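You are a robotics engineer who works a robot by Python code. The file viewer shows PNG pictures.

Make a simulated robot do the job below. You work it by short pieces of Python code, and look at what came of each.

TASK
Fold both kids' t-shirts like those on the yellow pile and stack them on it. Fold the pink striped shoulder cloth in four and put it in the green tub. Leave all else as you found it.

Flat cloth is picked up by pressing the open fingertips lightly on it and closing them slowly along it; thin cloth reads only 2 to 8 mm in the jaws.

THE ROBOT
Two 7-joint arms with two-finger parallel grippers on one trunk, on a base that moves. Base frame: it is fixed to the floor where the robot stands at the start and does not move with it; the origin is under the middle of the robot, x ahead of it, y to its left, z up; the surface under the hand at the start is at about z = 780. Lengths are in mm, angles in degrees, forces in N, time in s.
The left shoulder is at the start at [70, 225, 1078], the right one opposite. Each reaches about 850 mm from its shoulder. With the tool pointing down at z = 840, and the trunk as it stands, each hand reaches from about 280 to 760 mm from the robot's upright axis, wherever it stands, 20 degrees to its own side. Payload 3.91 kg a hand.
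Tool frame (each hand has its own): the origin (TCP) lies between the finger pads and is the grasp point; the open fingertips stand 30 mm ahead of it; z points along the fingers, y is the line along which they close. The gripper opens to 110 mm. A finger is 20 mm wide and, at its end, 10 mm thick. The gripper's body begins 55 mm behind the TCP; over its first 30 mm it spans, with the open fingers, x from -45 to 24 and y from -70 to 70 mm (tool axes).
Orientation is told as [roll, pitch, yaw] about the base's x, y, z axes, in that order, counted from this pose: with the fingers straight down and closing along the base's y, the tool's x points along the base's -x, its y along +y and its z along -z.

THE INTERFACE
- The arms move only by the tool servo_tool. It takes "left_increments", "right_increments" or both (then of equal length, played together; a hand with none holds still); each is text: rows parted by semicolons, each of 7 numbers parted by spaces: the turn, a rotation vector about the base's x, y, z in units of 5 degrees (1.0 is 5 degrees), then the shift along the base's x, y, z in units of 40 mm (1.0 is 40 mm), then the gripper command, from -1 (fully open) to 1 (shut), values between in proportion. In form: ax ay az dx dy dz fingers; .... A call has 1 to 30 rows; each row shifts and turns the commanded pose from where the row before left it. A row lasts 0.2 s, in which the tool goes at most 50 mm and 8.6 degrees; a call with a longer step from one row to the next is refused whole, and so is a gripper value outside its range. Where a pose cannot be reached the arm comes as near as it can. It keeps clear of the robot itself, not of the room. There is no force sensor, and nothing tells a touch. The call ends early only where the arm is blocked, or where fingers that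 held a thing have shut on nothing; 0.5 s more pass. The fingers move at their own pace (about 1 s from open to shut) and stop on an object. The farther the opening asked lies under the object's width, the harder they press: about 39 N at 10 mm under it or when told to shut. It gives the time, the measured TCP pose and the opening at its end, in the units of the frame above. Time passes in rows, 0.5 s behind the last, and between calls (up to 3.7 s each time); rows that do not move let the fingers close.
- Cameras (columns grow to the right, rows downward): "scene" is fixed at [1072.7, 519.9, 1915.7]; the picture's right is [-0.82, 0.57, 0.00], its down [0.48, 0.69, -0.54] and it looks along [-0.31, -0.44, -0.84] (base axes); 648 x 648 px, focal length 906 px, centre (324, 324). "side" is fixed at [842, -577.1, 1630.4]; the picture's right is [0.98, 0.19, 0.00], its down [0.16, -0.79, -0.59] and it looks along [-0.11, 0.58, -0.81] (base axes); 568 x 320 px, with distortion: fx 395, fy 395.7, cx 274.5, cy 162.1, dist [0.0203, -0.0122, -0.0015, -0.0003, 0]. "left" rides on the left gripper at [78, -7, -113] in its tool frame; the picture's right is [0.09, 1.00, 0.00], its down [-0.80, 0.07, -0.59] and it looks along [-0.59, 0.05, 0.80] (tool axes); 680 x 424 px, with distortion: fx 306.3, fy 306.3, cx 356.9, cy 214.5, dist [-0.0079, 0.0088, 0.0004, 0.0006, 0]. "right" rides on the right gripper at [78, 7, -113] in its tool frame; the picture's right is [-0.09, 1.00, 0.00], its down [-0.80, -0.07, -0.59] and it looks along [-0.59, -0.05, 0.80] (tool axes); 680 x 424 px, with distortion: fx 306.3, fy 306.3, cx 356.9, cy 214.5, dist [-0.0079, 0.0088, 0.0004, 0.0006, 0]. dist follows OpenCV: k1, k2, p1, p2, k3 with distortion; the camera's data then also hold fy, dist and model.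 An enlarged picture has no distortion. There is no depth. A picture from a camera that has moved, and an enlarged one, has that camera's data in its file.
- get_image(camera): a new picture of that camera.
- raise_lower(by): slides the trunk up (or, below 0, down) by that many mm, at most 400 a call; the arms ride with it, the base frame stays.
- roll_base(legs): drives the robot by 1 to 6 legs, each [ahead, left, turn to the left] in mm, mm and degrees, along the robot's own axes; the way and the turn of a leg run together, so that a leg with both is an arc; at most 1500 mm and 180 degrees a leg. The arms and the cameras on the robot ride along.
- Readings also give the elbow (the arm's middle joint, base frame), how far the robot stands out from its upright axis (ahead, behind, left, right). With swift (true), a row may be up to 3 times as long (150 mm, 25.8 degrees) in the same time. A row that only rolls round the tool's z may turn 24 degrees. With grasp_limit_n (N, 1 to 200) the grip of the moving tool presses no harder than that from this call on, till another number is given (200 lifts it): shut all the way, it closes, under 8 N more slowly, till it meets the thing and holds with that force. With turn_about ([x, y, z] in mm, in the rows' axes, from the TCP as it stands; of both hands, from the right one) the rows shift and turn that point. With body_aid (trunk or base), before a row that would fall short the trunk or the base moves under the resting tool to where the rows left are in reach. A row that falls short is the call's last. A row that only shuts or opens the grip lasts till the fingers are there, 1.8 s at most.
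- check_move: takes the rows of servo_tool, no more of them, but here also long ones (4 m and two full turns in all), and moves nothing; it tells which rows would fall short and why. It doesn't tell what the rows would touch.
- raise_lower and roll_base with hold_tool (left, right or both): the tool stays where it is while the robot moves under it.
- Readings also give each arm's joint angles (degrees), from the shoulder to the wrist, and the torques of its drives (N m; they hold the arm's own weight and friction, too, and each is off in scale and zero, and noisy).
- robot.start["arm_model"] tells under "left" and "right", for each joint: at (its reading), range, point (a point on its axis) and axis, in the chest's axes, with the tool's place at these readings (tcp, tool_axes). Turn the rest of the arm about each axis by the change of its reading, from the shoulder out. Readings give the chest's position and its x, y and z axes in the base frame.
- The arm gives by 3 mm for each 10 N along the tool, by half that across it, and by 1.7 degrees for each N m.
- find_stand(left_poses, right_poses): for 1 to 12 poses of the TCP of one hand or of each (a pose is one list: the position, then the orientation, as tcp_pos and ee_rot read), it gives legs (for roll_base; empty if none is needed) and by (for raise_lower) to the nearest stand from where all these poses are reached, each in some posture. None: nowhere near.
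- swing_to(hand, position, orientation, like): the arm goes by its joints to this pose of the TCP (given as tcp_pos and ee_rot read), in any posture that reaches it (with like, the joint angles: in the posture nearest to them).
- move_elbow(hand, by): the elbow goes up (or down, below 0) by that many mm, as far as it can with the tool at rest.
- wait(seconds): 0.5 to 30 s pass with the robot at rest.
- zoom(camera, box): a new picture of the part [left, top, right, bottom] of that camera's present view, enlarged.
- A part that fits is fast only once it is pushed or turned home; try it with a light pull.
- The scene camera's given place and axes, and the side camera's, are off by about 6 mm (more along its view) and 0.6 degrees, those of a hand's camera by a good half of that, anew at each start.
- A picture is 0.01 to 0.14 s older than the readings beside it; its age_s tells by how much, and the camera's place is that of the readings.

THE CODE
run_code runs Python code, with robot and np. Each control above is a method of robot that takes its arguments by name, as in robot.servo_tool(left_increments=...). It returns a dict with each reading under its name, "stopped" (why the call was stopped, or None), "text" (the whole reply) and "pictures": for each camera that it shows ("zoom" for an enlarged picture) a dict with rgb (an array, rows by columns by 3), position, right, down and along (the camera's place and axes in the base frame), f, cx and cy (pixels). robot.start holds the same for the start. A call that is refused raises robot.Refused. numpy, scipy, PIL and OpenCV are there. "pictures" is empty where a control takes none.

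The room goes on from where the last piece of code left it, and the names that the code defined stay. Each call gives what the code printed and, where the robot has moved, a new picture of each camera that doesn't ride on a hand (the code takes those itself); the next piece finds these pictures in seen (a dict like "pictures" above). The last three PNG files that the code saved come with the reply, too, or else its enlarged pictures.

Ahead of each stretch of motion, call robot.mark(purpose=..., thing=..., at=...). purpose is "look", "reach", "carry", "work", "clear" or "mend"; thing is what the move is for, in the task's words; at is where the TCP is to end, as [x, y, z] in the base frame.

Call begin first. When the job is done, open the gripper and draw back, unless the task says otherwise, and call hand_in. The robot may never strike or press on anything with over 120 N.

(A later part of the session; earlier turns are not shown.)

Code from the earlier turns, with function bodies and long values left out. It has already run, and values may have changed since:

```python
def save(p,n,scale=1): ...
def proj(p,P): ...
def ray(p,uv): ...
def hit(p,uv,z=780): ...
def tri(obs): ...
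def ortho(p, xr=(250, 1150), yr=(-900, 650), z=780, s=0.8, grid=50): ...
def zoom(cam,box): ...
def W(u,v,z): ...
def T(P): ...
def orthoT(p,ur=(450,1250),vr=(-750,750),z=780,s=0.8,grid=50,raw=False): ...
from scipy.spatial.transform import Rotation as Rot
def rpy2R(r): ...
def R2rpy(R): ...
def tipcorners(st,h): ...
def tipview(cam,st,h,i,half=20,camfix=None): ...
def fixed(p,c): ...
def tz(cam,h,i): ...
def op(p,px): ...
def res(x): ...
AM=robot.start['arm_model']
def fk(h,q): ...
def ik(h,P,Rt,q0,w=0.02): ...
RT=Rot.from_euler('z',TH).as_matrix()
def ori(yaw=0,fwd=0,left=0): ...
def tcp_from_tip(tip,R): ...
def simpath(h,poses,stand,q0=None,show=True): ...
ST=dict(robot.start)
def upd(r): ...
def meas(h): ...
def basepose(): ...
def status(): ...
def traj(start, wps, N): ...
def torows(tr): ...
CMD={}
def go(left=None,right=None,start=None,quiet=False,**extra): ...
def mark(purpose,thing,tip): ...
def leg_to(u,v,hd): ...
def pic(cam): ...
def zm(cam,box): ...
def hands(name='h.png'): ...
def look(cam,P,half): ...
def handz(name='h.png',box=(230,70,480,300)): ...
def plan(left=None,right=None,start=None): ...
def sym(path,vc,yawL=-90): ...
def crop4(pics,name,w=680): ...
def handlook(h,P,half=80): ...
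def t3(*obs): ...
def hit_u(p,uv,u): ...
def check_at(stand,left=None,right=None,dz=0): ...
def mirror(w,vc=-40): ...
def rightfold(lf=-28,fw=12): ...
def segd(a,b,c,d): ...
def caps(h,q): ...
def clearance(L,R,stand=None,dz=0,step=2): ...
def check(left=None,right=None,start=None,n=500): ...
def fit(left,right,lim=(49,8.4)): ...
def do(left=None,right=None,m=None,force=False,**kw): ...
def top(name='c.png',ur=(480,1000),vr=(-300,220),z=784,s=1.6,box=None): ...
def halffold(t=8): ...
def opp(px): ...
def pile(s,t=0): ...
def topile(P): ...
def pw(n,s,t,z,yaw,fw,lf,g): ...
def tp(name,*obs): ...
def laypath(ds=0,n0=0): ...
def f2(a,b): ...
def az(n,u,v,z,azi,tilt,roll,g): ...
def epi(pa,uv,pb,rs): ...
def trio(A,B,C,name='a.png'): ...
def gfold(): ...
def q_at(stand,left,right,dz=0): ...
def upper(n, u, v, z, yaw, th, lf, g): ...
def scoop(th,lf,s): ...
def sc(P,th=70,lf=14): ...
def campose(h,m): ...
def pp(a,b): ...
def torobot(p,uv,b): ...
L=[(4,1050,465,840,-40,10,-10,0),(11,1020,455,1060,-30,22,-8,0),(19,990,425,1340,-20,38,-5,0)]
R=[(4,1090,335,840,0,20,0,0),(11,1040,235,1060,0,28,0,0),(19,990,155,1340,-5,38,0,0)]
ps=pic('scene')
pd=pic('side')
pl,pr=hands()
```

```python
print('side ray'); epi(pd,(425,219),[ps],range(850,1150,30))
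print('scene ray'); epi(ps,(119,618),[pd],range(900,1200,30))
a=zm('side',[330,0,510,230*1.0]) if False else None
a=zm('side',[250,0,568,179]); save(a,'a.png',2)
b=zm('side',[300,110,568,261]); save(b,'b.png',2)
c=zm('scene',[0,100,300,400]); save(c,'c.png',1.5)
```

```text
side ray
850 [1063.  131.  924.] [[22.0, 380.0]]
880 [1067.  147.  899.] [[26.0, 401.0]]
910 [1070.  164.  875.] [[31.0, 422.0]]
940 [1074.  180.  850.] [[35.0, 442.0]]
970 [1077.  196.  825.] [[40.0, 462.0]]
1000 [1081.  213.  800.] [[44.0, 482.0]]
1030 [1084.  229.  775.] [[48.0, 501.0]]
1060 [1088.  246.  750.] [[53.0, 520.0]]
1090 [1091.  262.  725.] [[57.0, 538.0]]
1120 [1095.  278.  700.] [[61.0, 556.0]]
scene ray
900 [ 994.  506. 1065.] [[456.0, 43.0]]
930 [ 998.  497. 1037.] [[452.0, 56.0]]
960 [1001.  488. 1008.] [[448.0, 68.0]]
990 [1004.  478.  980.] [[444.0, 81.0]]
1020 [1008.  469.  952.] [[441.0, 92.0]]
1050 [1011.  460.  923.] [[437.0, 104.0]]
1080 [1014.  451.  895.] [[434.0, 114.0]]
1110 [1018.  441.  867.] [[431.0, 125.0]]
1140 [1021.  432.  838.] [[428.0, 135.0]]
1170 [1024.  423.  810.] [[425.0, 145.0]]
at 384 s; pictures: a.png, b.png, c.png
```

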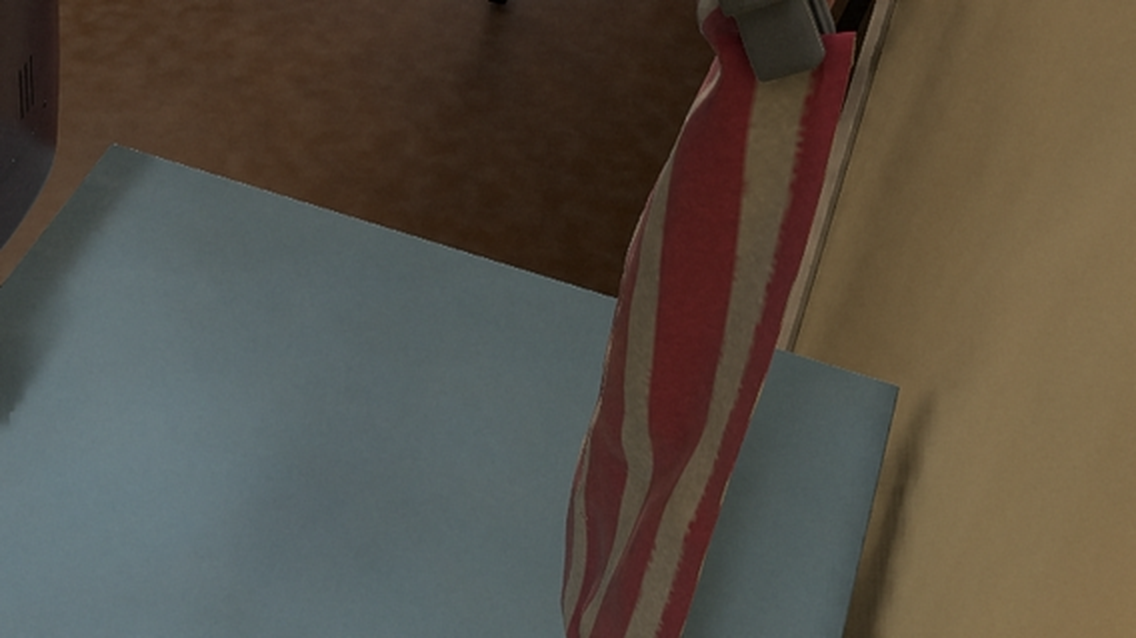

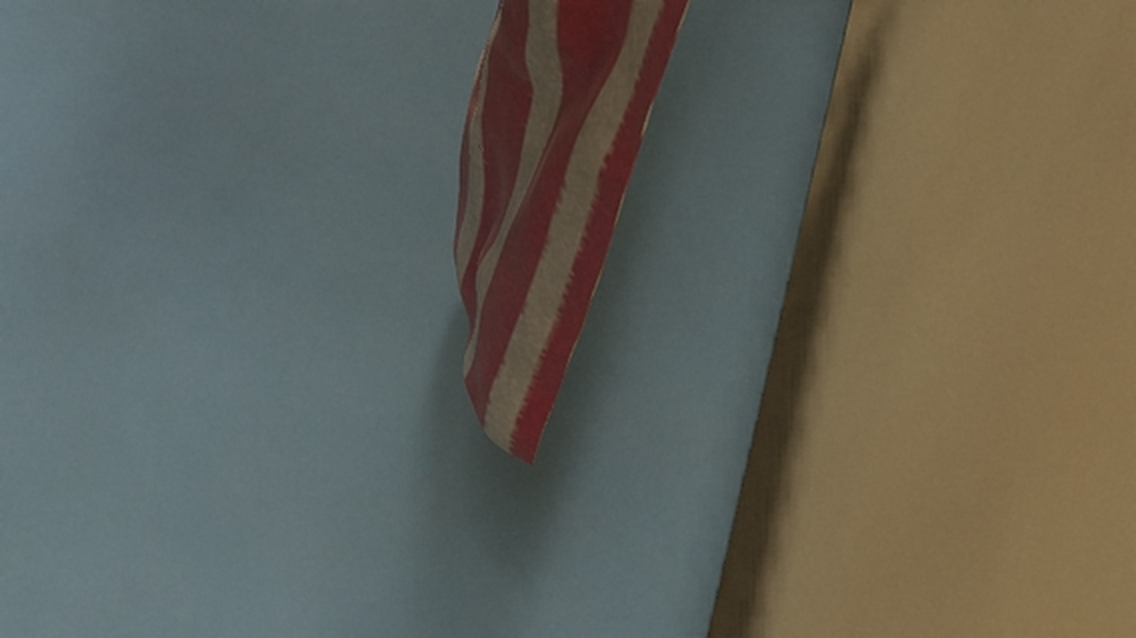

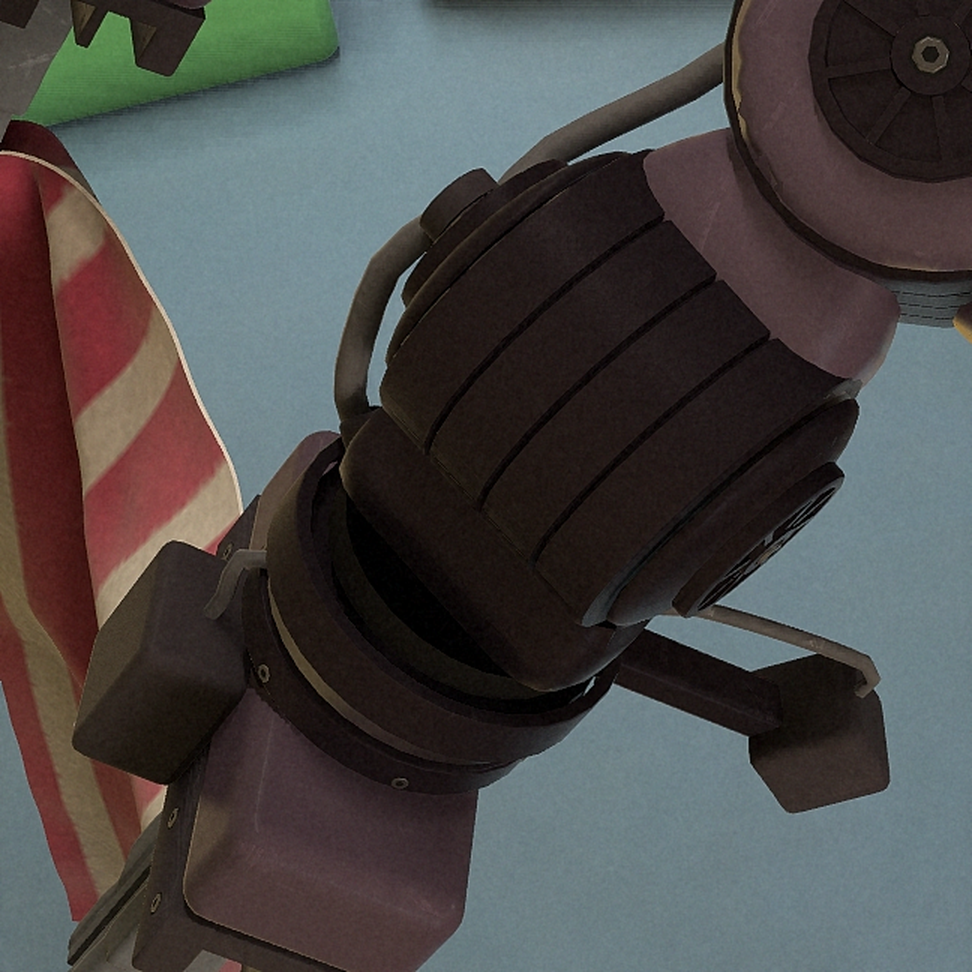

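```python
a,b=handz(box=(280,90,440,220))
c=look('scene',(990,425,1335),45); save(c,'c.png',1.3)
d=look('side',(990,155,1335),30); save(d,'b.png',1.5)
print(robot.start['arm_model']['right'])
```

```text
{'at': [138.36, 33.22, -127.87, 104.37, -72.94, 35.65, 153.19], 'range': [[-66.0, 170.0], [-23.0, 147.0], [-147.0, 147.0], [2.0, 144.0], [-84.0, 84.0], [-115.0, 115.0], [-172.0, 172.0]], 'point': [[65.7, -155.1, 0.4], [65.7, -225.1, 0.4], [115.5, -274.4, 56.9], [246.6, -376.3, 187.0], [428.0, -162.6, 131.8], [467.4, -182.3, 71.1], [467.7, -182.3, 16.1]], 'axis': [[0.0, -1.0, -0.0001], [0.75, 0.0001, -0.6615], [0.5533, -0.548, 0.6273], [-0.3695, 0.5135, 0.7745], [0.7213, -0.367, 0.5874], [0.4517, 0.8922, 0.0028], [0.0063, 0.0, -1.0]], 'slides': [False, False, False, False, False, False, False], 'tcp': [468.6, -182.3, -118.8], 'tool_axes': [[-1.0, 0.0007, -0.0063], [0.0007, 1.0, 0.0], [0.0063, 0.0, -1.0]]}
at 384 s; pictures: h.png, c.png, b.png
```

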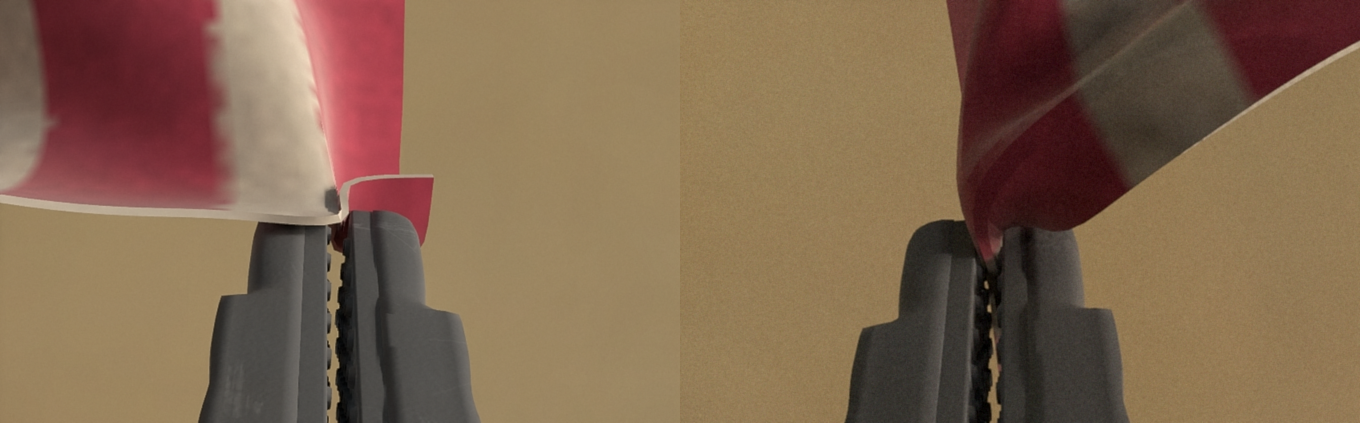

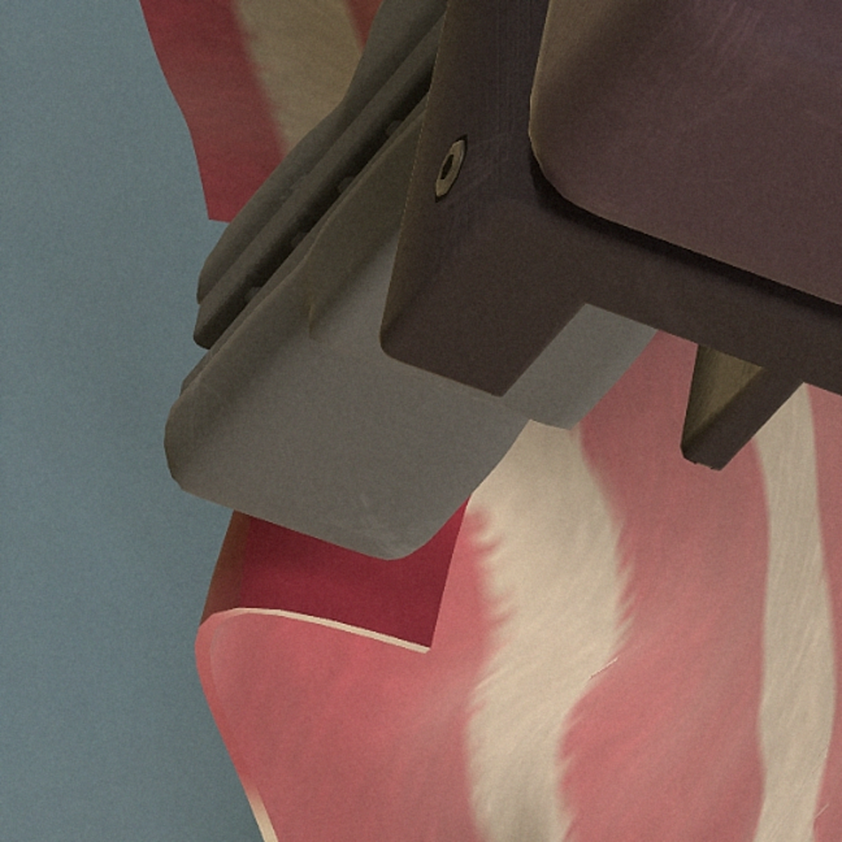

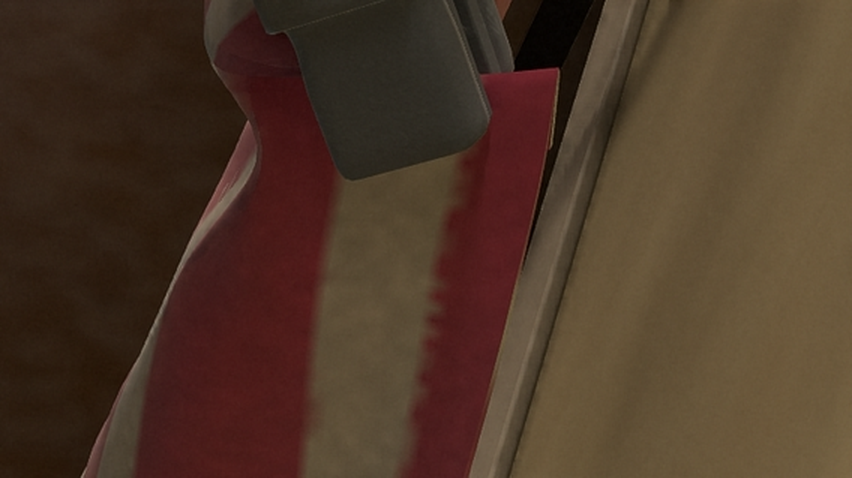

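```python
def sim_q(L,R,stand=None,dz=0,step=2,pr=True):
    b=basepose()
    if stand is None: stand=(b[0],b[1],b[2])
    d=np.array([b[0]-stand[0],b[1]-stand[1],-dz]); N=int(max(w[-1][0] for w in (L,R) if w))
    Rb=Rot.from_euler('z',b[2],degrees=True).as_matrix()
    q={h:np.array(ST[h+'_joint angles']) for h in('left','right')}; trs={}
    for h,w in(('left',L),('right',R)):
        s=(CMD[h] if h in CMD else meas(h)).copy(); s[:3]-=d; trs[h]=traj(s,w,N) if w else np.tile(s,(N+1,1))
    for n in range(0,N+1):
        o=[]
        for h in q:
            a=trs[h][n]; Rr_=ori(*a[3:6]); P=Rb.T@(tcp_from_tip(a[:3]+d,Rr_)-np.array([b[0],b[1],ST['chest position'][2]]))-[4,0,0]
            q[h],e,an=ik(h,P,Rb.T@Rr_,q[h]); o.append((q[h].round().astype(int).tolist(),round(float(e),1),round(float(an),1)))
        if pr and (n%step==0 or n==N): print(n,o,round(min(segd(x[0],x[1],y[0],y[1])-x[2]-y[2] for x in caps('left',q['left']) for y in caps('right',q['right']))))
def pair(row,C,z,th,D,yl,yr,fl=(0,0),fr=(0,0),g=0):
    e=np.array([np.sin(np.radians(th)),-np.cos(np.radians(th))]); C=np.array(C,float)
    l=C-e*D/2; r=C+e*D/2
    return (row,l[0],l[1],z,yl,fl[0],fl[1],g),(row,r[0],r[1],z,yr,fr[0],fr[1],g)
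def dvec(th): return np.array([np.cos(np.radians(th)),np.sin(np.radians(th))])
th=45; d_=dvec(th); C0=np.array([290+450,0.])
wp=[pair(8,C0-55*d_,1262,th,300,20,-20,(25,0),(25,0)),
    pair(11,C0+10*d_,1237,th,300,20,-20,(25,0),(25,0)),
    pair(20,C0+240*d_,1020,th,300,25,-20,(20,0),(20,0)),
    pair(30,C0,795,th,300,25,-25,(0,0),(0,0))]
L=[w[0] for w in wp]; R=[w[1] for w in wp]
L,R=fit(L,R); print(L[-1][0])
sim_q(L,R,stand=(290,0,0.5))
```

```text
57
0 [([162, 24, -119, 81, -77, 35, 125], 0.0, 0.0), ([162, 19, -120, 80, -80, 35, 150], 0.0, 0.0)] 117
2 [([163, 25, -117, 85, -79, 36, 131], 0.0, 0.0), ([162, 20, -120, 80, -81, 35, 151], 0.0, 0.0)] 112
4 [([166, 26, -115, 91, -81, 38, 141], 0.0, 0.0), ([162, 20, -121, 81, -81, 37, 153], 0.0, 0.0)] 110
6 [([167, 29, -111, 98, -81, 40, 154], 8.9, 2.7), ([162, 20, -122, 81, -81, 39, 155], 0.0, 0.0)] 113
8 [([167, 32, -105, 106, -81, 42, 169], 17.2, 5.6), ([162, 20, -123, 82, -81, 40, 158], 0.0, 0.0)] 118
10 [([167, 32, -104, 106, -81, 48, 169], 27.1, 11.7), ([162, 21, -124, 84, -81, 42, 161], 0.0, 0.0)] 116
12 [([167, 32, -104, 107, -81, 54, 169], 38.7, 18.4), ([161, 21, -124, 85, -81, 42, 163], 0.0, 0.0)] 114
14 [([167, 31, -104, 107, -81, 57, 169], 46.1, 22.6), ([161, 22, -124, 86, -81, 42, 165], 0.0, 0.0)] 112
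16 [([167, 31, -105, 108, -81, 58, 169], 46.8, 23.1), ([160, 23, -123, 88, -80, 41, 167], 0.0, 0.0)] 111
18 [([167, 32, -107, 109, -81, 56, 169], 43.0, 21.0), ([157, 20, -123, 85, -78, 40, 168], 0.0, 0.0)] 112
20 [([167, 35, -110, 110, -81, 53, 169], 37.4, 17.9), ([154, 16, -123, 81, -77, 40, 169], 0.0, 0.0)] 113
22 [([167, 36, -113, 112, -81, 50, 169], 31.7, 15.1), ([150, 13, -122, 77, -76, 38, 169], 0.0, 0.0)] 114
24 [([167, 38, -117, 113, -81, 46, 169], 25.0, 12.2), ([145, 9, -121, 71, -76, 37, 169], 0.0, 0.0)] 117
26 [([167, 41, -121, 115, -81, 42, 169], 19.8, 9.3), ([140, 3, -122, 64, -74, 36, 169], 0.0, 0.0)] 124
28 [([162, 46, -121, 116, -81, 35, 169], 15.6, 7.1), ([135, -3, -125, 56, -72, 38, 169], 0.0, 0.0)] 126
30 [([155, 50, -121, 116, -81, 27, 169], 10.3, 4.9), ([129, -11, -130, 44, -70, 41, 168], 0.0, 0.0)] 124
32 [([148, 53, -119, 115, -81, 20, 169], 5.1, 2.5), ([122, -20, -140, 31, -65, 50, 169], 0.0, 0.0)] 120
34 [([141, 55, -117, 114, -81, 14, 169], 0.7, 0.4), ([117, -20, -137, 29, -63, 44, 169], 7.6, 2.8)] 122
36 [([138, 56, -120, 112, -78, 11, 168], 0.0, 0.0), ([114, -20, -135, 28, -61, 40, 169], 13.1, 4.7)] 123
38 [([135, 57, -121, 112, -76, 9, 167], 0.0, 0.0), ([110, -20, -134, 27, -60, 38, 169], 15.2, 5.5)] 124
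40 [([132, 56, -122, 113, -74, 7, 168], 0.0, 0.0), ([108, -20, -135, 27, -60, 37, 169], 13.2, 4.7)] 123
42 [([115, 59, -105, 114, -81, 1, 169], 0.2, 0.1), ([106, -20, -136, 27, -61, 39, 169], 7.9, 2.9)] 120
44 [([107, 59, -100, 116, -81, -1, 169], 4.8, 2.4), ([104, -20, -139, 27, -63, 42, 169], 0.4, 0.1)] 122
46 [([98, 59, -95, 117, -81, -3, 169], 10.1, 5.2), ([104, -11, -128, 40, -65, 30, 169], 0.0, 0.0)] 126
48 [([88, 58, -89, 119, -81, -5, 169], 15.5, 7.9), ([102, -2, -121, 50, -68, 22, 169], 0.0, 0.0)] 131
50 [([78, 56, -83, 120, -81, -9, 169], 20.4, 10.5), ([99, 5, -116, 58, -70, 16, 169], 0.0, 0.0)] 136
52 [([69, 54, -78, 120, -81, -12, 169], 24.3, 12.5), ([96, 11, -112, 64, -71, 12, 169], 0.0, 0.0)] 141
54 [([61, 52, -75, 120, -81, -16, 169], 26.9, 13.9), ([94, 15, -111, 68, -72, 9, 169], 0.0, 0.0)] 145
56 [([56, 50, -73, 120, -81, -19, 169], 28.3, 14.7), ([92, 18, -110, 71, -72, 8, 169], 0.0, 0.0)] 147
57 [([55, 49, -72, 120, -81, -20, 169], 28.5, 14.8), ([92, 19, -110, 71, -72, 8, 169], 0.0, 0.0)] 148
at 384 s; pictures: none, as the robot has not moved
```

```python
def sols(h,x,y,zrel,yaw,fwd=0,lf=0,n=40,seed=0):
    rng=np.random.default_rng(seed); lo,hi=np.array(AM[h]['range']).T
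    Rr_=ori(yaw,fwd,lf); P=tcp_from_tip(np.array([x,y,zrel],float),Rr_)-[4,0,0]
    out=[]
    for i in range(n):
        q0=lo+(hi-lo)*rng.random(7)
        q,e,an=ik(h,P,Rr_,q0,w=0.001)
        if e<1 and an<0.5:
            out.append(q)
    out.sort(key=lambda q:q[4])
    return out
for args in [('right',400,-150,795-1168,-80,0),('right',400,-150,795-1050,-80,0),('right',600,-150,1020-1168,-80,30),('right',400,-150,1262-1168,-80,40)]:
    print(args)
    for q in sols(*args)[::2]:
        f=fk(args[0],q); print('  ',q.round().astype(int).tolist(), np.round(f[2][3]) if len(np.shape(f[2]))==2 else '')
```

```text
('right', 400, -150, -373, -80, 0)
   [82, 43, -97, 113, -81, -10, -120] [ 298. -414.  -32.]
   [85, 42, -100, 113, -79, -8, -120] [ 300. -413.  -22.]
('right', 400, -150, -255, -80, 0)
   [110, 42, -106, 120, -81, 12, -113] [ 287. -413.   78.]
   [110, 42, -106, 120, -81, 12, -113] [ 287. -413.   78.]
   [-52, 144, 53, 122, -64, 19, -109] [ 270. -389.  148.]
('right', 600, -150, -148, -80, 30)
   [108, 38, -93, 98, -81, -11, -131] [ 303. -393.   77.]
   [108, 38, -94, 98, -81, -10, -131] [ 302. -393.   78.]
   [115, 37, -102, 99, -76, -6, -129] [ 295. -391.  103.]
   [-60, 144, 71, 100, -71, -3, -127] [ 289. -386.  122.]
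   [-60, 144, 71, 100, -71, -3, -127] [ 289. -386.  122.]
('right', 400, -150, 94, -80, 40)
   [-4, 139, 69, 122, -81, 34, -112] [  88. -407.  239.]
   [4, 142, 60, 123, -73, 37, -111] [  59. -397.  247.]
   [9, 144, 54, 124, -67, 39, -109] [  38. -388.  251.]
at 384 s; pictures: none, as the robot has not moved
```

```python
def lay(th,C0,D,yl,yr,fl,fr):
    d_=dvec(th); C0=np.array(C0,float)
    wp=[pair(8,C0-55*d_,1262,th,D,yl[0],yr[0],fl[0],fr[0]),
        pair(11,C0+10*d_,1237,th,D,yl[1],yr[1],fl[1],fr[1]),
        pair(20,C0+240*d_,1020,th,D,yl[2],yr[2],fl[2],fr[2]),
        pair(30,C0,795,th,D,yl[3],yr[3],fl[3],fr[3])]
    return [w[0] for w in wp],[w[1] for w in wp]
for th,C0 in((0,(290+480,0)),(20,(290+480,-40))):
    L,R=lay(th,C0,300,[-5,0,10,10],[-15,-20,-35,-35],[(40,0),(40,0),(30,0),(5,0)],[(40,0),(40,0),(40,0),(35,0)])
    print(th); sim_q(L,R,stand=(290,0,0.5),step=3)
```

```text
0
0 [([162, 24, -119, 81, -77, 35, 125], 0.0, 0.0), ([162, 19, -120, 80, -80, 35, 150], 0.0, 0.0)] 117
3 [([165, 31, -115, 96, -79, 32, 137], 0.0, 0.0), ([166, 28, -116, 95, -81, 32, 160], 0.0, 0.0)] 124
6 [([167, 39, -109, 113, -81, 29, 153], 7.5, 2.1), ([167, 40, -110, 111, -81, 30, 169], 12.4, 4.8)] 139
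9 [([167, 40, -109, 118, -81, 27, 162], 1.6, 0.4), ([167, 42, -112, 114, -81, 30, 169], 16.8, 8.4)] 151
12 [([158, 36, -115, 110, -74, 18, 162], 0.0, 0.0), ([150, 40, -108, 105, -81, 18, 169], 15.7, 7.9)] 152
15 [([143, 29, -122, 95, -65, 12, 161], 0.0, 0.0), ([123, 39, -93, 93, -81, -4, 169], 10.1, 5.0)] 149
18 [([128, 20, -126, 75, -57, 13, 157], 0.0, 0.0), ([103, 32, -85, 79, -76, -20, 168], 0.0, 0.0)] 142
21 [([119, 16, -129, 68, -54, 15, 156], 0.0, 0.0), ([96, 32, -88, 78, -67, -24, 166], 0.0, 0.0)] 143
24 [([116, 21, -129, 81, -54, 11, 161], 0.0, 0.0), ([79, 40, -78, 95, -69, -38, 169], 0.0, 0.0)] 144
27 [([112, 26, -130, 96, -55, 7, 168], 0.0, 0.0), ([51, 45, -60, 112, -73, -54, 169], 0.0, 0.0)] 146
30 [([105, 30, -126, 102, -58, 2, 169], 0.0, 0.0), ([42, 50, -63, 120, -65, -60, 168], 0.0, 0.0)] 147
20
0 [([162, 24, -119, 81, -77, 35, 125], 0.0, 0.0), ([162, 19, -120, 80, -80, 35, 150], 0.0, 0.0)] 117
3 [([166, 29, -112, 98, -80, 33, 141], 0.0, 0.0), ([165, 29, -118, 92, -80, 31, 156], 0.0, 0.0)] 124
6 [([167, 33, -101, 115, -81, 33, 164], 9.5, 3.2), ([167, 40, -117, 106, -81, 26, 164], 1.1, 0.2)] 142
9 [([167, 33, -101, 119, -81, 34, 169], 8.2, 4.2), ([164, 44, -116, 111, -81, 22, 169], 1.6, 0.8)] 152
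12 [([156, 35, -105, 115, -81, 21, 169], 3.5, 1.7), ([144, 39, -106, 99, -81, 11, 169], 4.8, 2.4)] 156
15 [([142, 36, -111, 107, -75, 8, 165], 0.0, 0.0), ([120, 31, -92, 82, -81, -7, 169], 2.6, 1.2)] 143
18 [([130, 34, -118, 93, -65, 4, 158], 0.0, 0.0), ([107, 20, -94, 65, -70, -14, 167], 0.0, 0.0)] 133
21 [([121, 31, -121, 88, -60, 4, 157], 0.0, 0.0), ([100, 19, -97, 63, -62, -17, 167], 0.0, 0.0)] 132
24 [([116, 31, -122, 97, -61, 2, 164], 0.0, 0.0), ([87, 32, -89, 84, -63, -31, 169], 0.0, 0.0)] 133
27 [([95, 34, -104, 104, -75, -9, 169], 0.0, 0.0), ([72, 46, -83, 103, -61, -42, 169], 0.0, 0.0)] 134
30 [([79, 34, -93, 106, -81, -15, 169], 3.9, 2.0), ([66, 54, -87, 113, -53, -46, 167], 0.0, 0.0)] 137
at 384 s; pictures: none, as the robot has not moved
```

```python
def hitv(p,uv,v):
    o,d=ray(p,uv); o=T(o); d=RT.T@d
    return o+d*(v-o[1])/d[1]
for uv in [(557,69),(535,230),(445,230),(322,230),(200,240),(490,130),(345,180)]:
    print(uv,hitv(d,np.array(uv)/1.5,155 if uv[1] not in(130,180) else 147).round(1))
a=zm('left',[0,0,400,250]); save(a,'a.png',2)
b=zm('right',[300,0,680,237]); save(b,'b.png',2)
```

```text
(557, 69) [1001.1  155.  1355.1]
(535, 230) [1008.5  155.  1329.7]
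(445, 230) [ 996.5  155.  1325.9]
(322, 230) [ 979.6  155.  1320.5]
(200, 240) [ 962.9  155.  1313.3]
(490, 130) [ 995.7  147.  1348.1]
(345, 180) [ 979.6  147.  1334.6]
at 384 s; pictures: a.png, b.png
```

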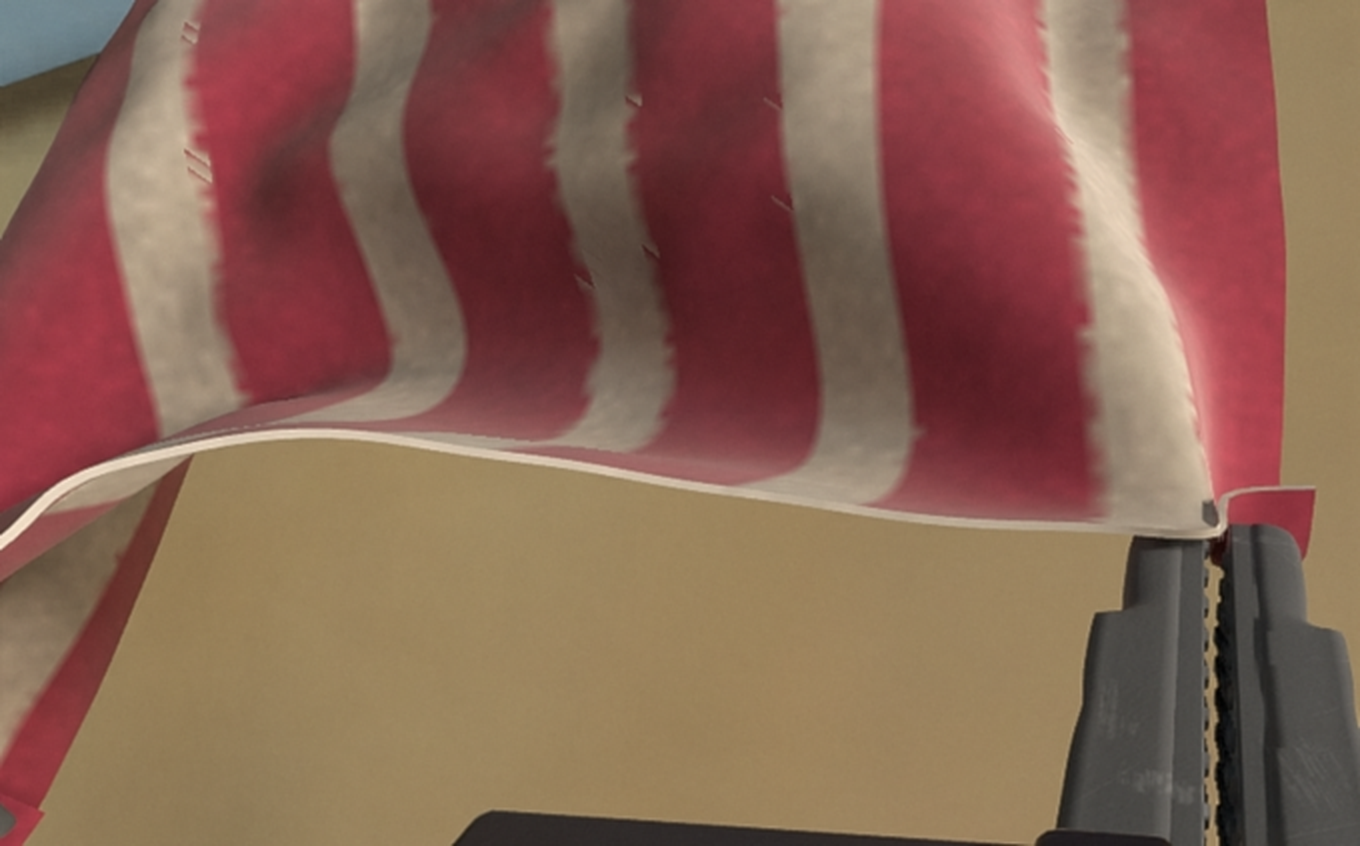

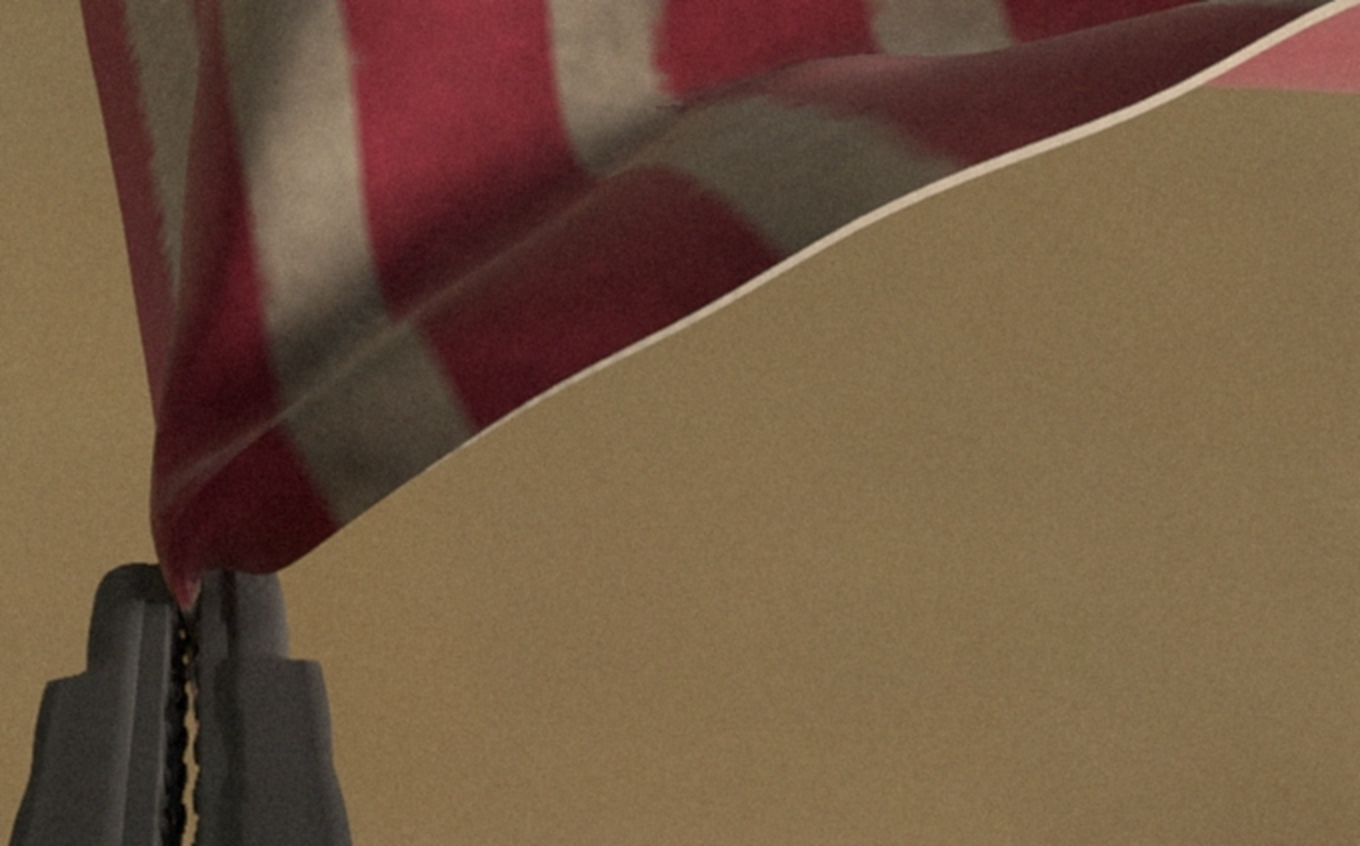

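```python
def hitu(p,uv,u):
    o,d=ray(p,uv); o=T(o); d=RT.T@d
    return o+d*(u-o[0])/d[0]
for u in (985,1000):
    print('u',u)
    print([hitu(a,np.array(uv)/2,u).round().tolist() for uv in [(1280,200),(1110,200),(835,200),(600,200),(372,200),(155,200)]])
    print([hitu(b,np.array(uv)/2,u).round().tolist() for uv in [(290,50),(605,50),(940,30)]])
# top edge: triangulate right-cam points against the scene picture
c=zm('scene',[0,120,160,280]); save(c,'c.png',1.5)
for uv in [(340,525),(475,435),(790,255),(965,170),(1300,18)]:
    print(uv); 
    o,dd=ray(b,np.array(uv)/2)
    for r_ in range(120,230,20): print('  ',r_,T(o+dd*r_).round(),(proj(c,o+dd*r_)*1.5).round(),(proj(a,o+dd*r_)*2).round())
```

```text
u 985
[[985.0, 443.0, 1280.0], [985.0, 415.0, 1272.0], [985.0, 363.0, 1257.0], [985.0, 311.0, 1243.0], [985.0, 252.0, 1226.0], [985.0, 187.0, 1208.0]]
[[985.0, 182.0, 1248.0], [985.0, 228.0, 1261.0], [985.0, 273.0, 1269.0]]
u 1000
[[1000.0, 442.0, 1267.0], [1000.0, 410.0, 1258.0], [1000.0, 353.0, 1241.0], [1000.0, 295.0, 1225.0], [1000.0, 230.0, 1207.0], [1000.0, 158.0, 1186.0]]
[[1000.0, 183.0, 1231.0], [1000.0, 234.0, 1245.0], [1000.0, 285.0, 1254.0]]
(340, 525)
   120 [ 955.  177. 1347.] [128. 151.] [-266.  767.]
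   140 [ 973.  178. 1338.] [ 21. 231.] [-99. 738.]
   160 [ 991.  179. 1329.] [-84. 311.] [ 38. 714.]
   180 [1008.  179. 1319.] [-188.  390.] [153. 694.]
   200 [1026.  180. 1310.] [-291.  468.] [251. 677.]
   220 [1044.  181. 1301.] [-392.  545.] [335. 662.]
(475, 435)
   120 [ 950.  191. 1342.] [188. 241.] [-241.  719.]
   140 [ 967.  195. 1332.] [ 91. 336.] [-66. 686.]
   160 [ 984.  198. 1322.] [ -5. 431.] [ 78. 659.]
   180 [1001.  201. 1312.] [-100.  524.] [199. 636.]
   200 [1018.  205. 1301.] [-194.  617.] [302. 617.]
   220 [1035.  208. 1291.] [-287.  709.] [391. 601.]
(790, 255)
   120 [ 937.  219. 1337.] [324. 381.] [-240.  640.]
   140 [ 952.  227. 1326.] [248. 500.] [-45. 599.]
   160 [ 967.  235. 1315.] [173. 619.] [118. 564.]
   180 [ 982.  243. 1304.] [ 98. 736.] [255. 535.]
   200 [ 996.  251. 1293.] [ 23. 854.] [374. 510.]
   220 [1011.  259. 1282.] [-51. 970.] [476. 488.]
(965, 170)
   120 [ 930.  230. 1337.] [389. 426.] [-263.  612.]
   140 [ 944.  240. 1326.] [323. 554.] [-56. 566.]
   160 [ 957.  250. 1315.] [257. 681.] [117. 528.]
   180 [ 971.  260. 1304.] [192. 807.] [265. 495.]
   200 [ 985.  270. 1293.] [127. 933.] [392. 467.]
   220 [ 998.  279. 1283.] [  63. 1058.] [503. 442.]
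(1300, 18)
   120 [ 918.  246. 1340.] [492. 475.] [-334.  576.]
   140 [ 930.  258. 1329.] [443. 612.] [-107.  522.]
   160 [ 942.  271. 1318.] [394. 749.] [ 87. 476.]
   180 [ 953.  283. 1308.] [345. 886.] [254. 436.]
   200 [ 965.  296. 1297.] [ 295. 1023.] [399. 401.]
   220 [ 976.  308. 1287.] [ 246. 1160.] [527. 371.]
at 384 s; pictures: c.png
```

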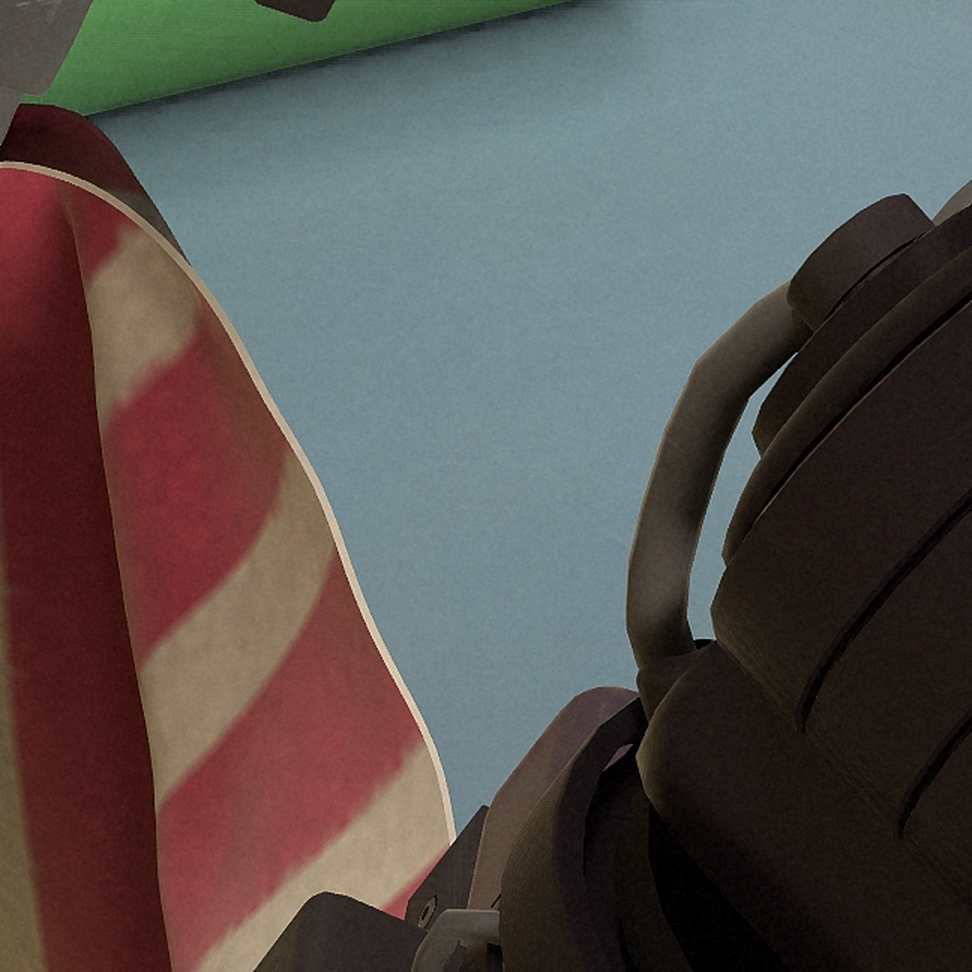

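```python
def lay(th,C0,D,yl,yr,fl,fr,z0=1258):
    d_=dvec(th); C0=np.array(C0,float)
    wp=[pair(7,C0-45*d_,z0,th,D,yl[0],yr[0],fl[0],fr[0]),
        pair(10,C0+20*d_,z0-28,th,D,yl[1],yr[1],fl[1],fr[1]),
        pair(19,C0+235*d_,1020,th,D,yl[2],yr[2],fl[2],fr[2]),
        pair(28,C0,800,th,D,yl[3],yr[3],fl[3],fr[3])]
    return [w[0] for w in wp],[w[1] for w in wp]
for ahead in (440,470,500):
  for dz in (0,60):
    for yy in (0,-50):
        L,R=lay(20,(290+ahead,yy),288,[-15,-12,0,0],[-10,-12,-25,-28],[(45,-5),(42,-5),(25,0),(5,0)],[(40,0),(40,0),(40,5),(35,15)])
        print(ahead,dz,yy,q_at((290,0),L,R,dz)[:330])
```

```text
440 0 0 left hand would fall short: row 5, 6 (row 5: joint 1, 5 at its end (1 is at the shoulder); short by 24.0 mm an | right hand would fall short: row 8 (row 8: joint 5, 7 at its end (1 is at the shoulder); short by 12.0 mm and 
440 0 -50 left hand would fall short: row 8 (row 8: joint 5, 7 at its end (1 is at the shoulder); short by 8.0 mm and 1. | right hand would fall short: row 6 (row 6: joint 1, 5 at its end (1 is at the shoulder); short by 15.0 mm and 
440 60 0 left hand would fall short: row 7 (row 7: joint 5, 7 at its end (1 is at the shoulder); short by 12.0 mm and 1 | right hand would fall short: row 6, 7, 8 (row 6: joint 5, 7 at its end (1 is at the shoulder); short by 22.0 m
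440 60 -50 left hand would fall short: row 6, 7 (row 6: joint 5, 7 at its end (1 is at the shoulder); short by 19.0 mm an
470 0 0 ok
470 0 -50 ok
470 60 0 right hand would fall short: row 7 (row 7: joint 5, 7 at its end (1 is at the shoulder); short by 17.0 mm and 
470 60 -50 left hand would fall short: row 6, 7 (row 6: joint 5, 7 at its end (1 is at the shoulder); short by 5.0 mm and
500 0 0 ok
500 0 -50 ok
500 60 0 ok
500 60 -50 left hand would fall short: row 7 (row 7: joint 5, 7 at its end (1 is at the shoulder); short by 5.0 mm and 0.
at 384 s; pictures: scene, side
```

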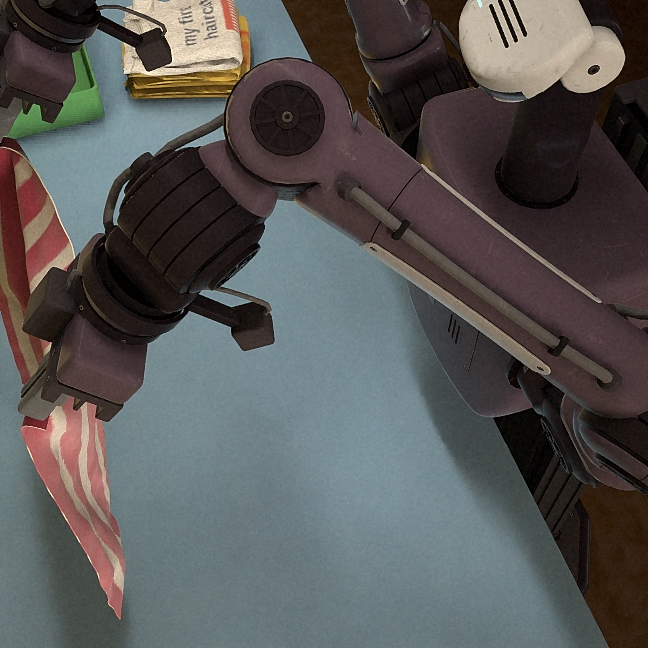

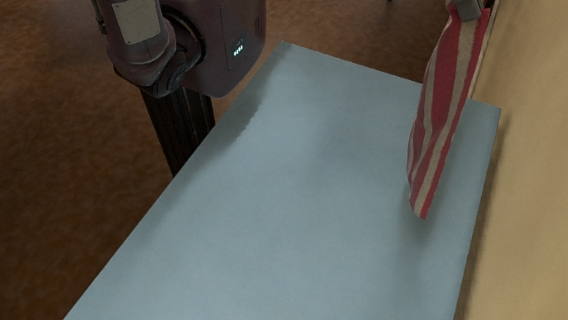

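```python
th=20; d_=dvec(th); C0=np.array([300+485.,90.]); D=292
mark('carry','pink striped shoulder cloth',(843,242,1340))
upd(robot.roll_base(legs=[leg_to(300,100,0)])); CMD.clear(); status()
l,r=pair(8,C0-50*d_,1285,th,D,-15,-10,(45,-5),(40,0))
do([l],[r],m=('carry','pink striped shoulder cloth',l[1:4]))
pl,pr=hands()
ps=pic('scene'); pd=pic('side')
```

```text
left [843.6, 240.4, 1340.9, -20.3, 37.8, -5.3] gap 2.2 q [163.0, 24.0, -119.0, 82.0, -77.0, 36.0, 125.0]
right [842.9, -29.5, 1340.8, -5.2, 37.7, -0.3] gap 2.2 q [163.0, 19.0, -120.0, 79.0, -80.0, 35.0, 149.0]
base [299.7 104.3  -0.2] chest z 1168.4 t 386.5 stopped None
left [689.0, 211.3, 1284.6, -15.3, 45.0, -5.1] gap 2.2 q [170.0, 40.0, -97.0, 122.0, -84.0, 31.0, 160.0]
right [788.5, -63.5, 1284.9, -9.8, 39.9, 0.1] gap 2.4 q [166.0, 37.0, -115.0, 106.0, -81.0, 27.0, 164.0]
base [299.7 104.4  -0.2] chest z 1168.5 t 389.4 stopped None
at 390 s; pictures: scene, side, h.png
```

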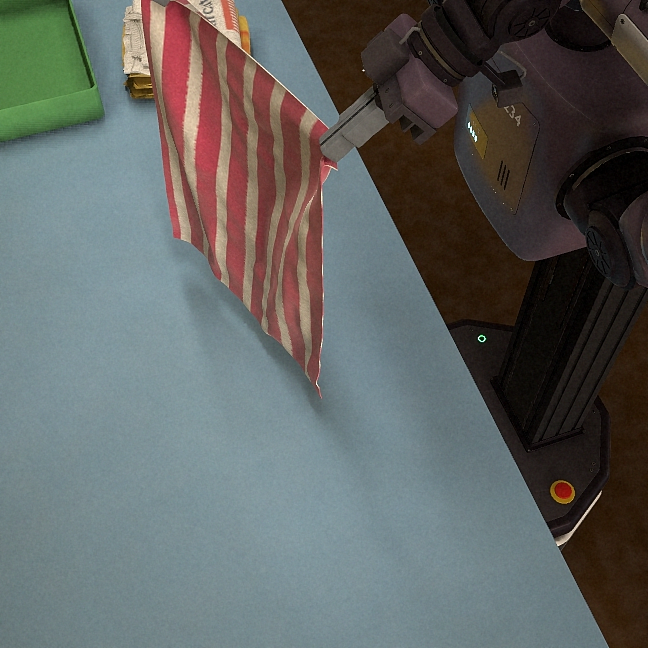

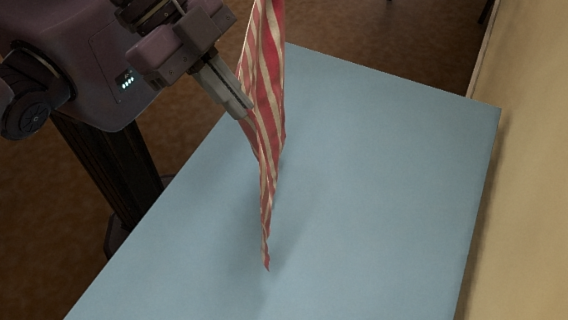

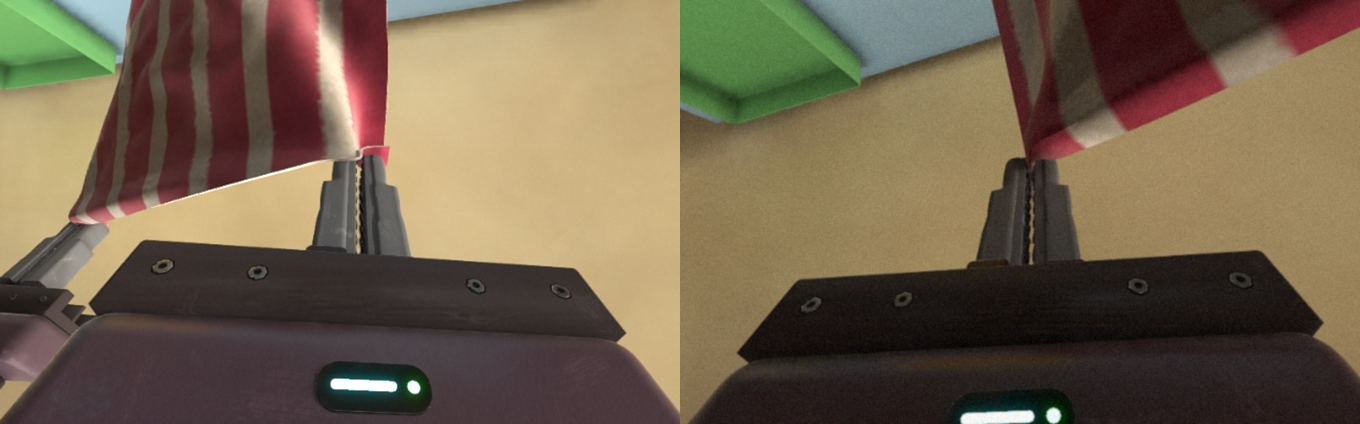

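```python
t3((ps,(174,238)),(pd,(268,271)))
epi(ps,(321,399),[pd],range(1150,1330,20))
c=zm('scene',[130,180,370,420]); save(c,'c.png',1.3)
d=zm('side',[150,130,420,282]); save(d,'b.png',2)
```

```text
[821.6 -82.2 857.8] [1.3, 1.3]
1150 [714. 268. 903.] [[295.0, 121.0]]
1170 [711. 260. 886.] [[292.0, 128.0]]
1190 [708. 251. 868.] [[289.0, 134.0]]
1210 [704. 242. 851.] [[286.0, 141.0]]
1230 [701. 233. 833.] [[283.0, 147.0]]
1250 [698. 224. 815.] [[280.0, 154.0]]
1270 [695. 215. 798.] [[278.0, 160.0]]
1290 [692. 206. 780.] [[275.0, 166.0]]
1310 [689. 197. 763.] [[273.0, 172.0]]
at 391 s; pictures: c.png, b.png
```

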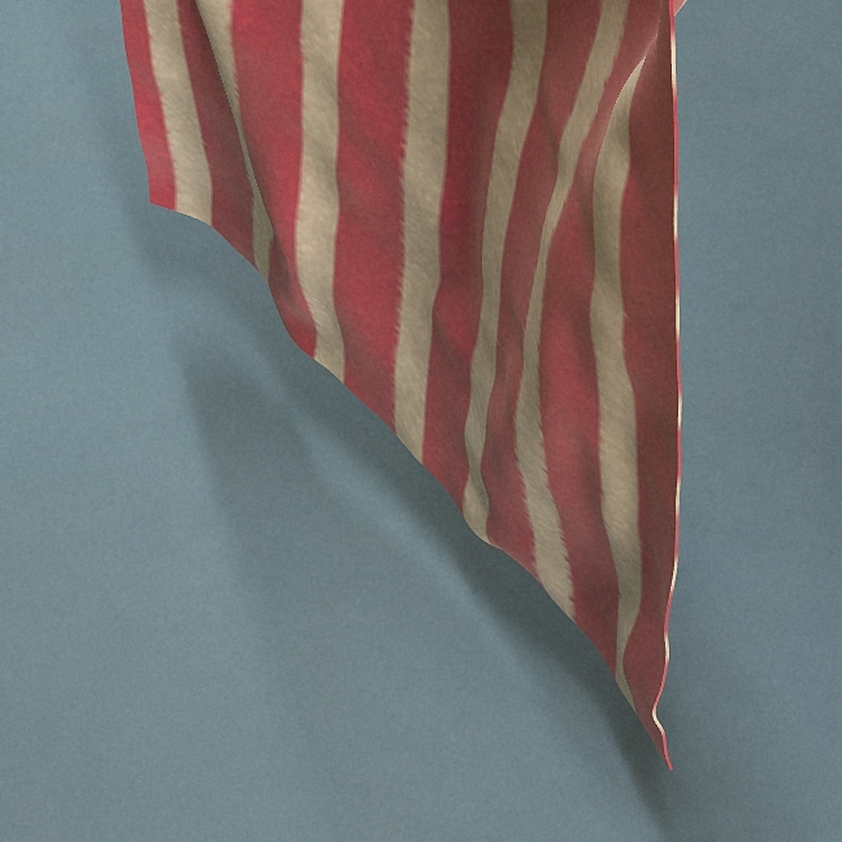

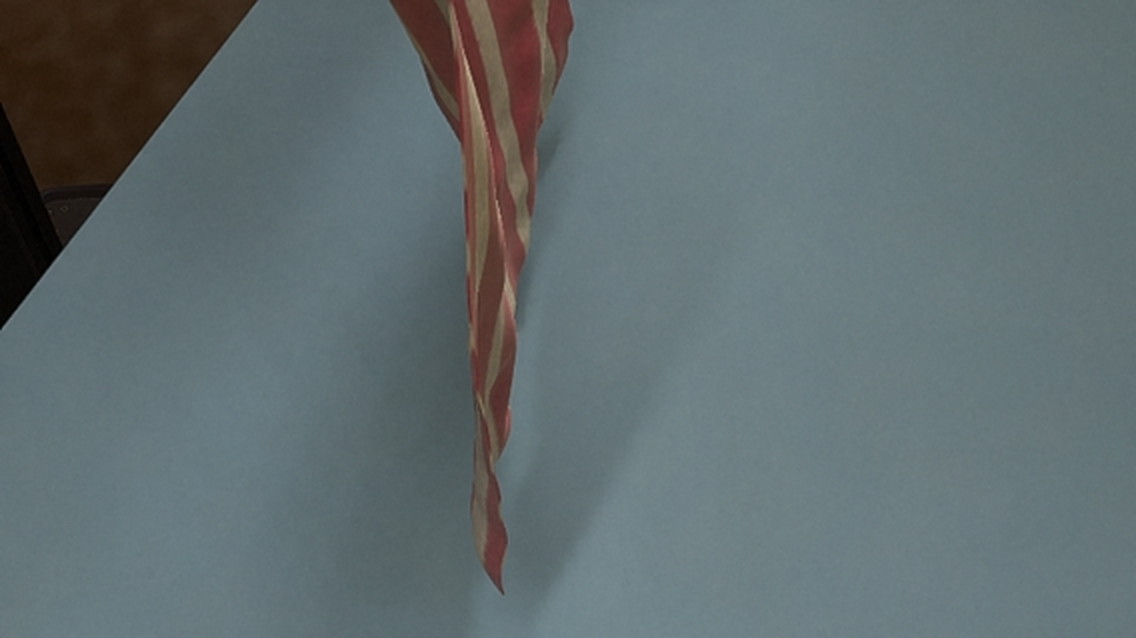

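```python
D=288
def pz(p,dl,dr):
    l,r=p; return (l[0],l[1],l[2],l[3]+dl,*l[4:]),(r[0],r[1],r[2],r[3]+dr,*r[4:])
wp=[pz(pair(3,C0-38*d_,1238,th,D,-15,-10,(45,-5),(40,0)),3,-8),
    pz(pair(7,C0+45*d_,1192,th,D,-12,-12,(42,-5),(40,0)),3,-8),
    pz(pair(15,C0+225*d_,1005,th,D,0,-25,(25,0),(40,5)),3,-8)]
L=[w[0] for w in wp]; R=[w[1] for w in wp]
do(L,R,m=('work','pink striped shoulder cloth',L[-1][1:4]))
pl,pr=hands()
c=look('scene',(850,100,800),170); save(c,'c.png',1.3)
d=look('side',(850,100,830),100); save(d,'b.png',2)
```

```text
left [948.8, 303.8, 1007.1, 0.2, 24.9, 0.1] gap 2.2 q [124.0, 33.0, -122.0, 86.0, -63.0, 9.0, 144.0]
right [1047.4, 33.0, 995.8, -25.0, 40.3, 5.0] gap 2.2 q [101.0, 19.0, -97.0, 66.0, -60.0, -16.0, 160.0]
base [299.7 104.4  -0.2] chest z 1168.0 t 395.6 stopped None
at 396 s; pictures: scene, side, h.png, c.png, b.png
```

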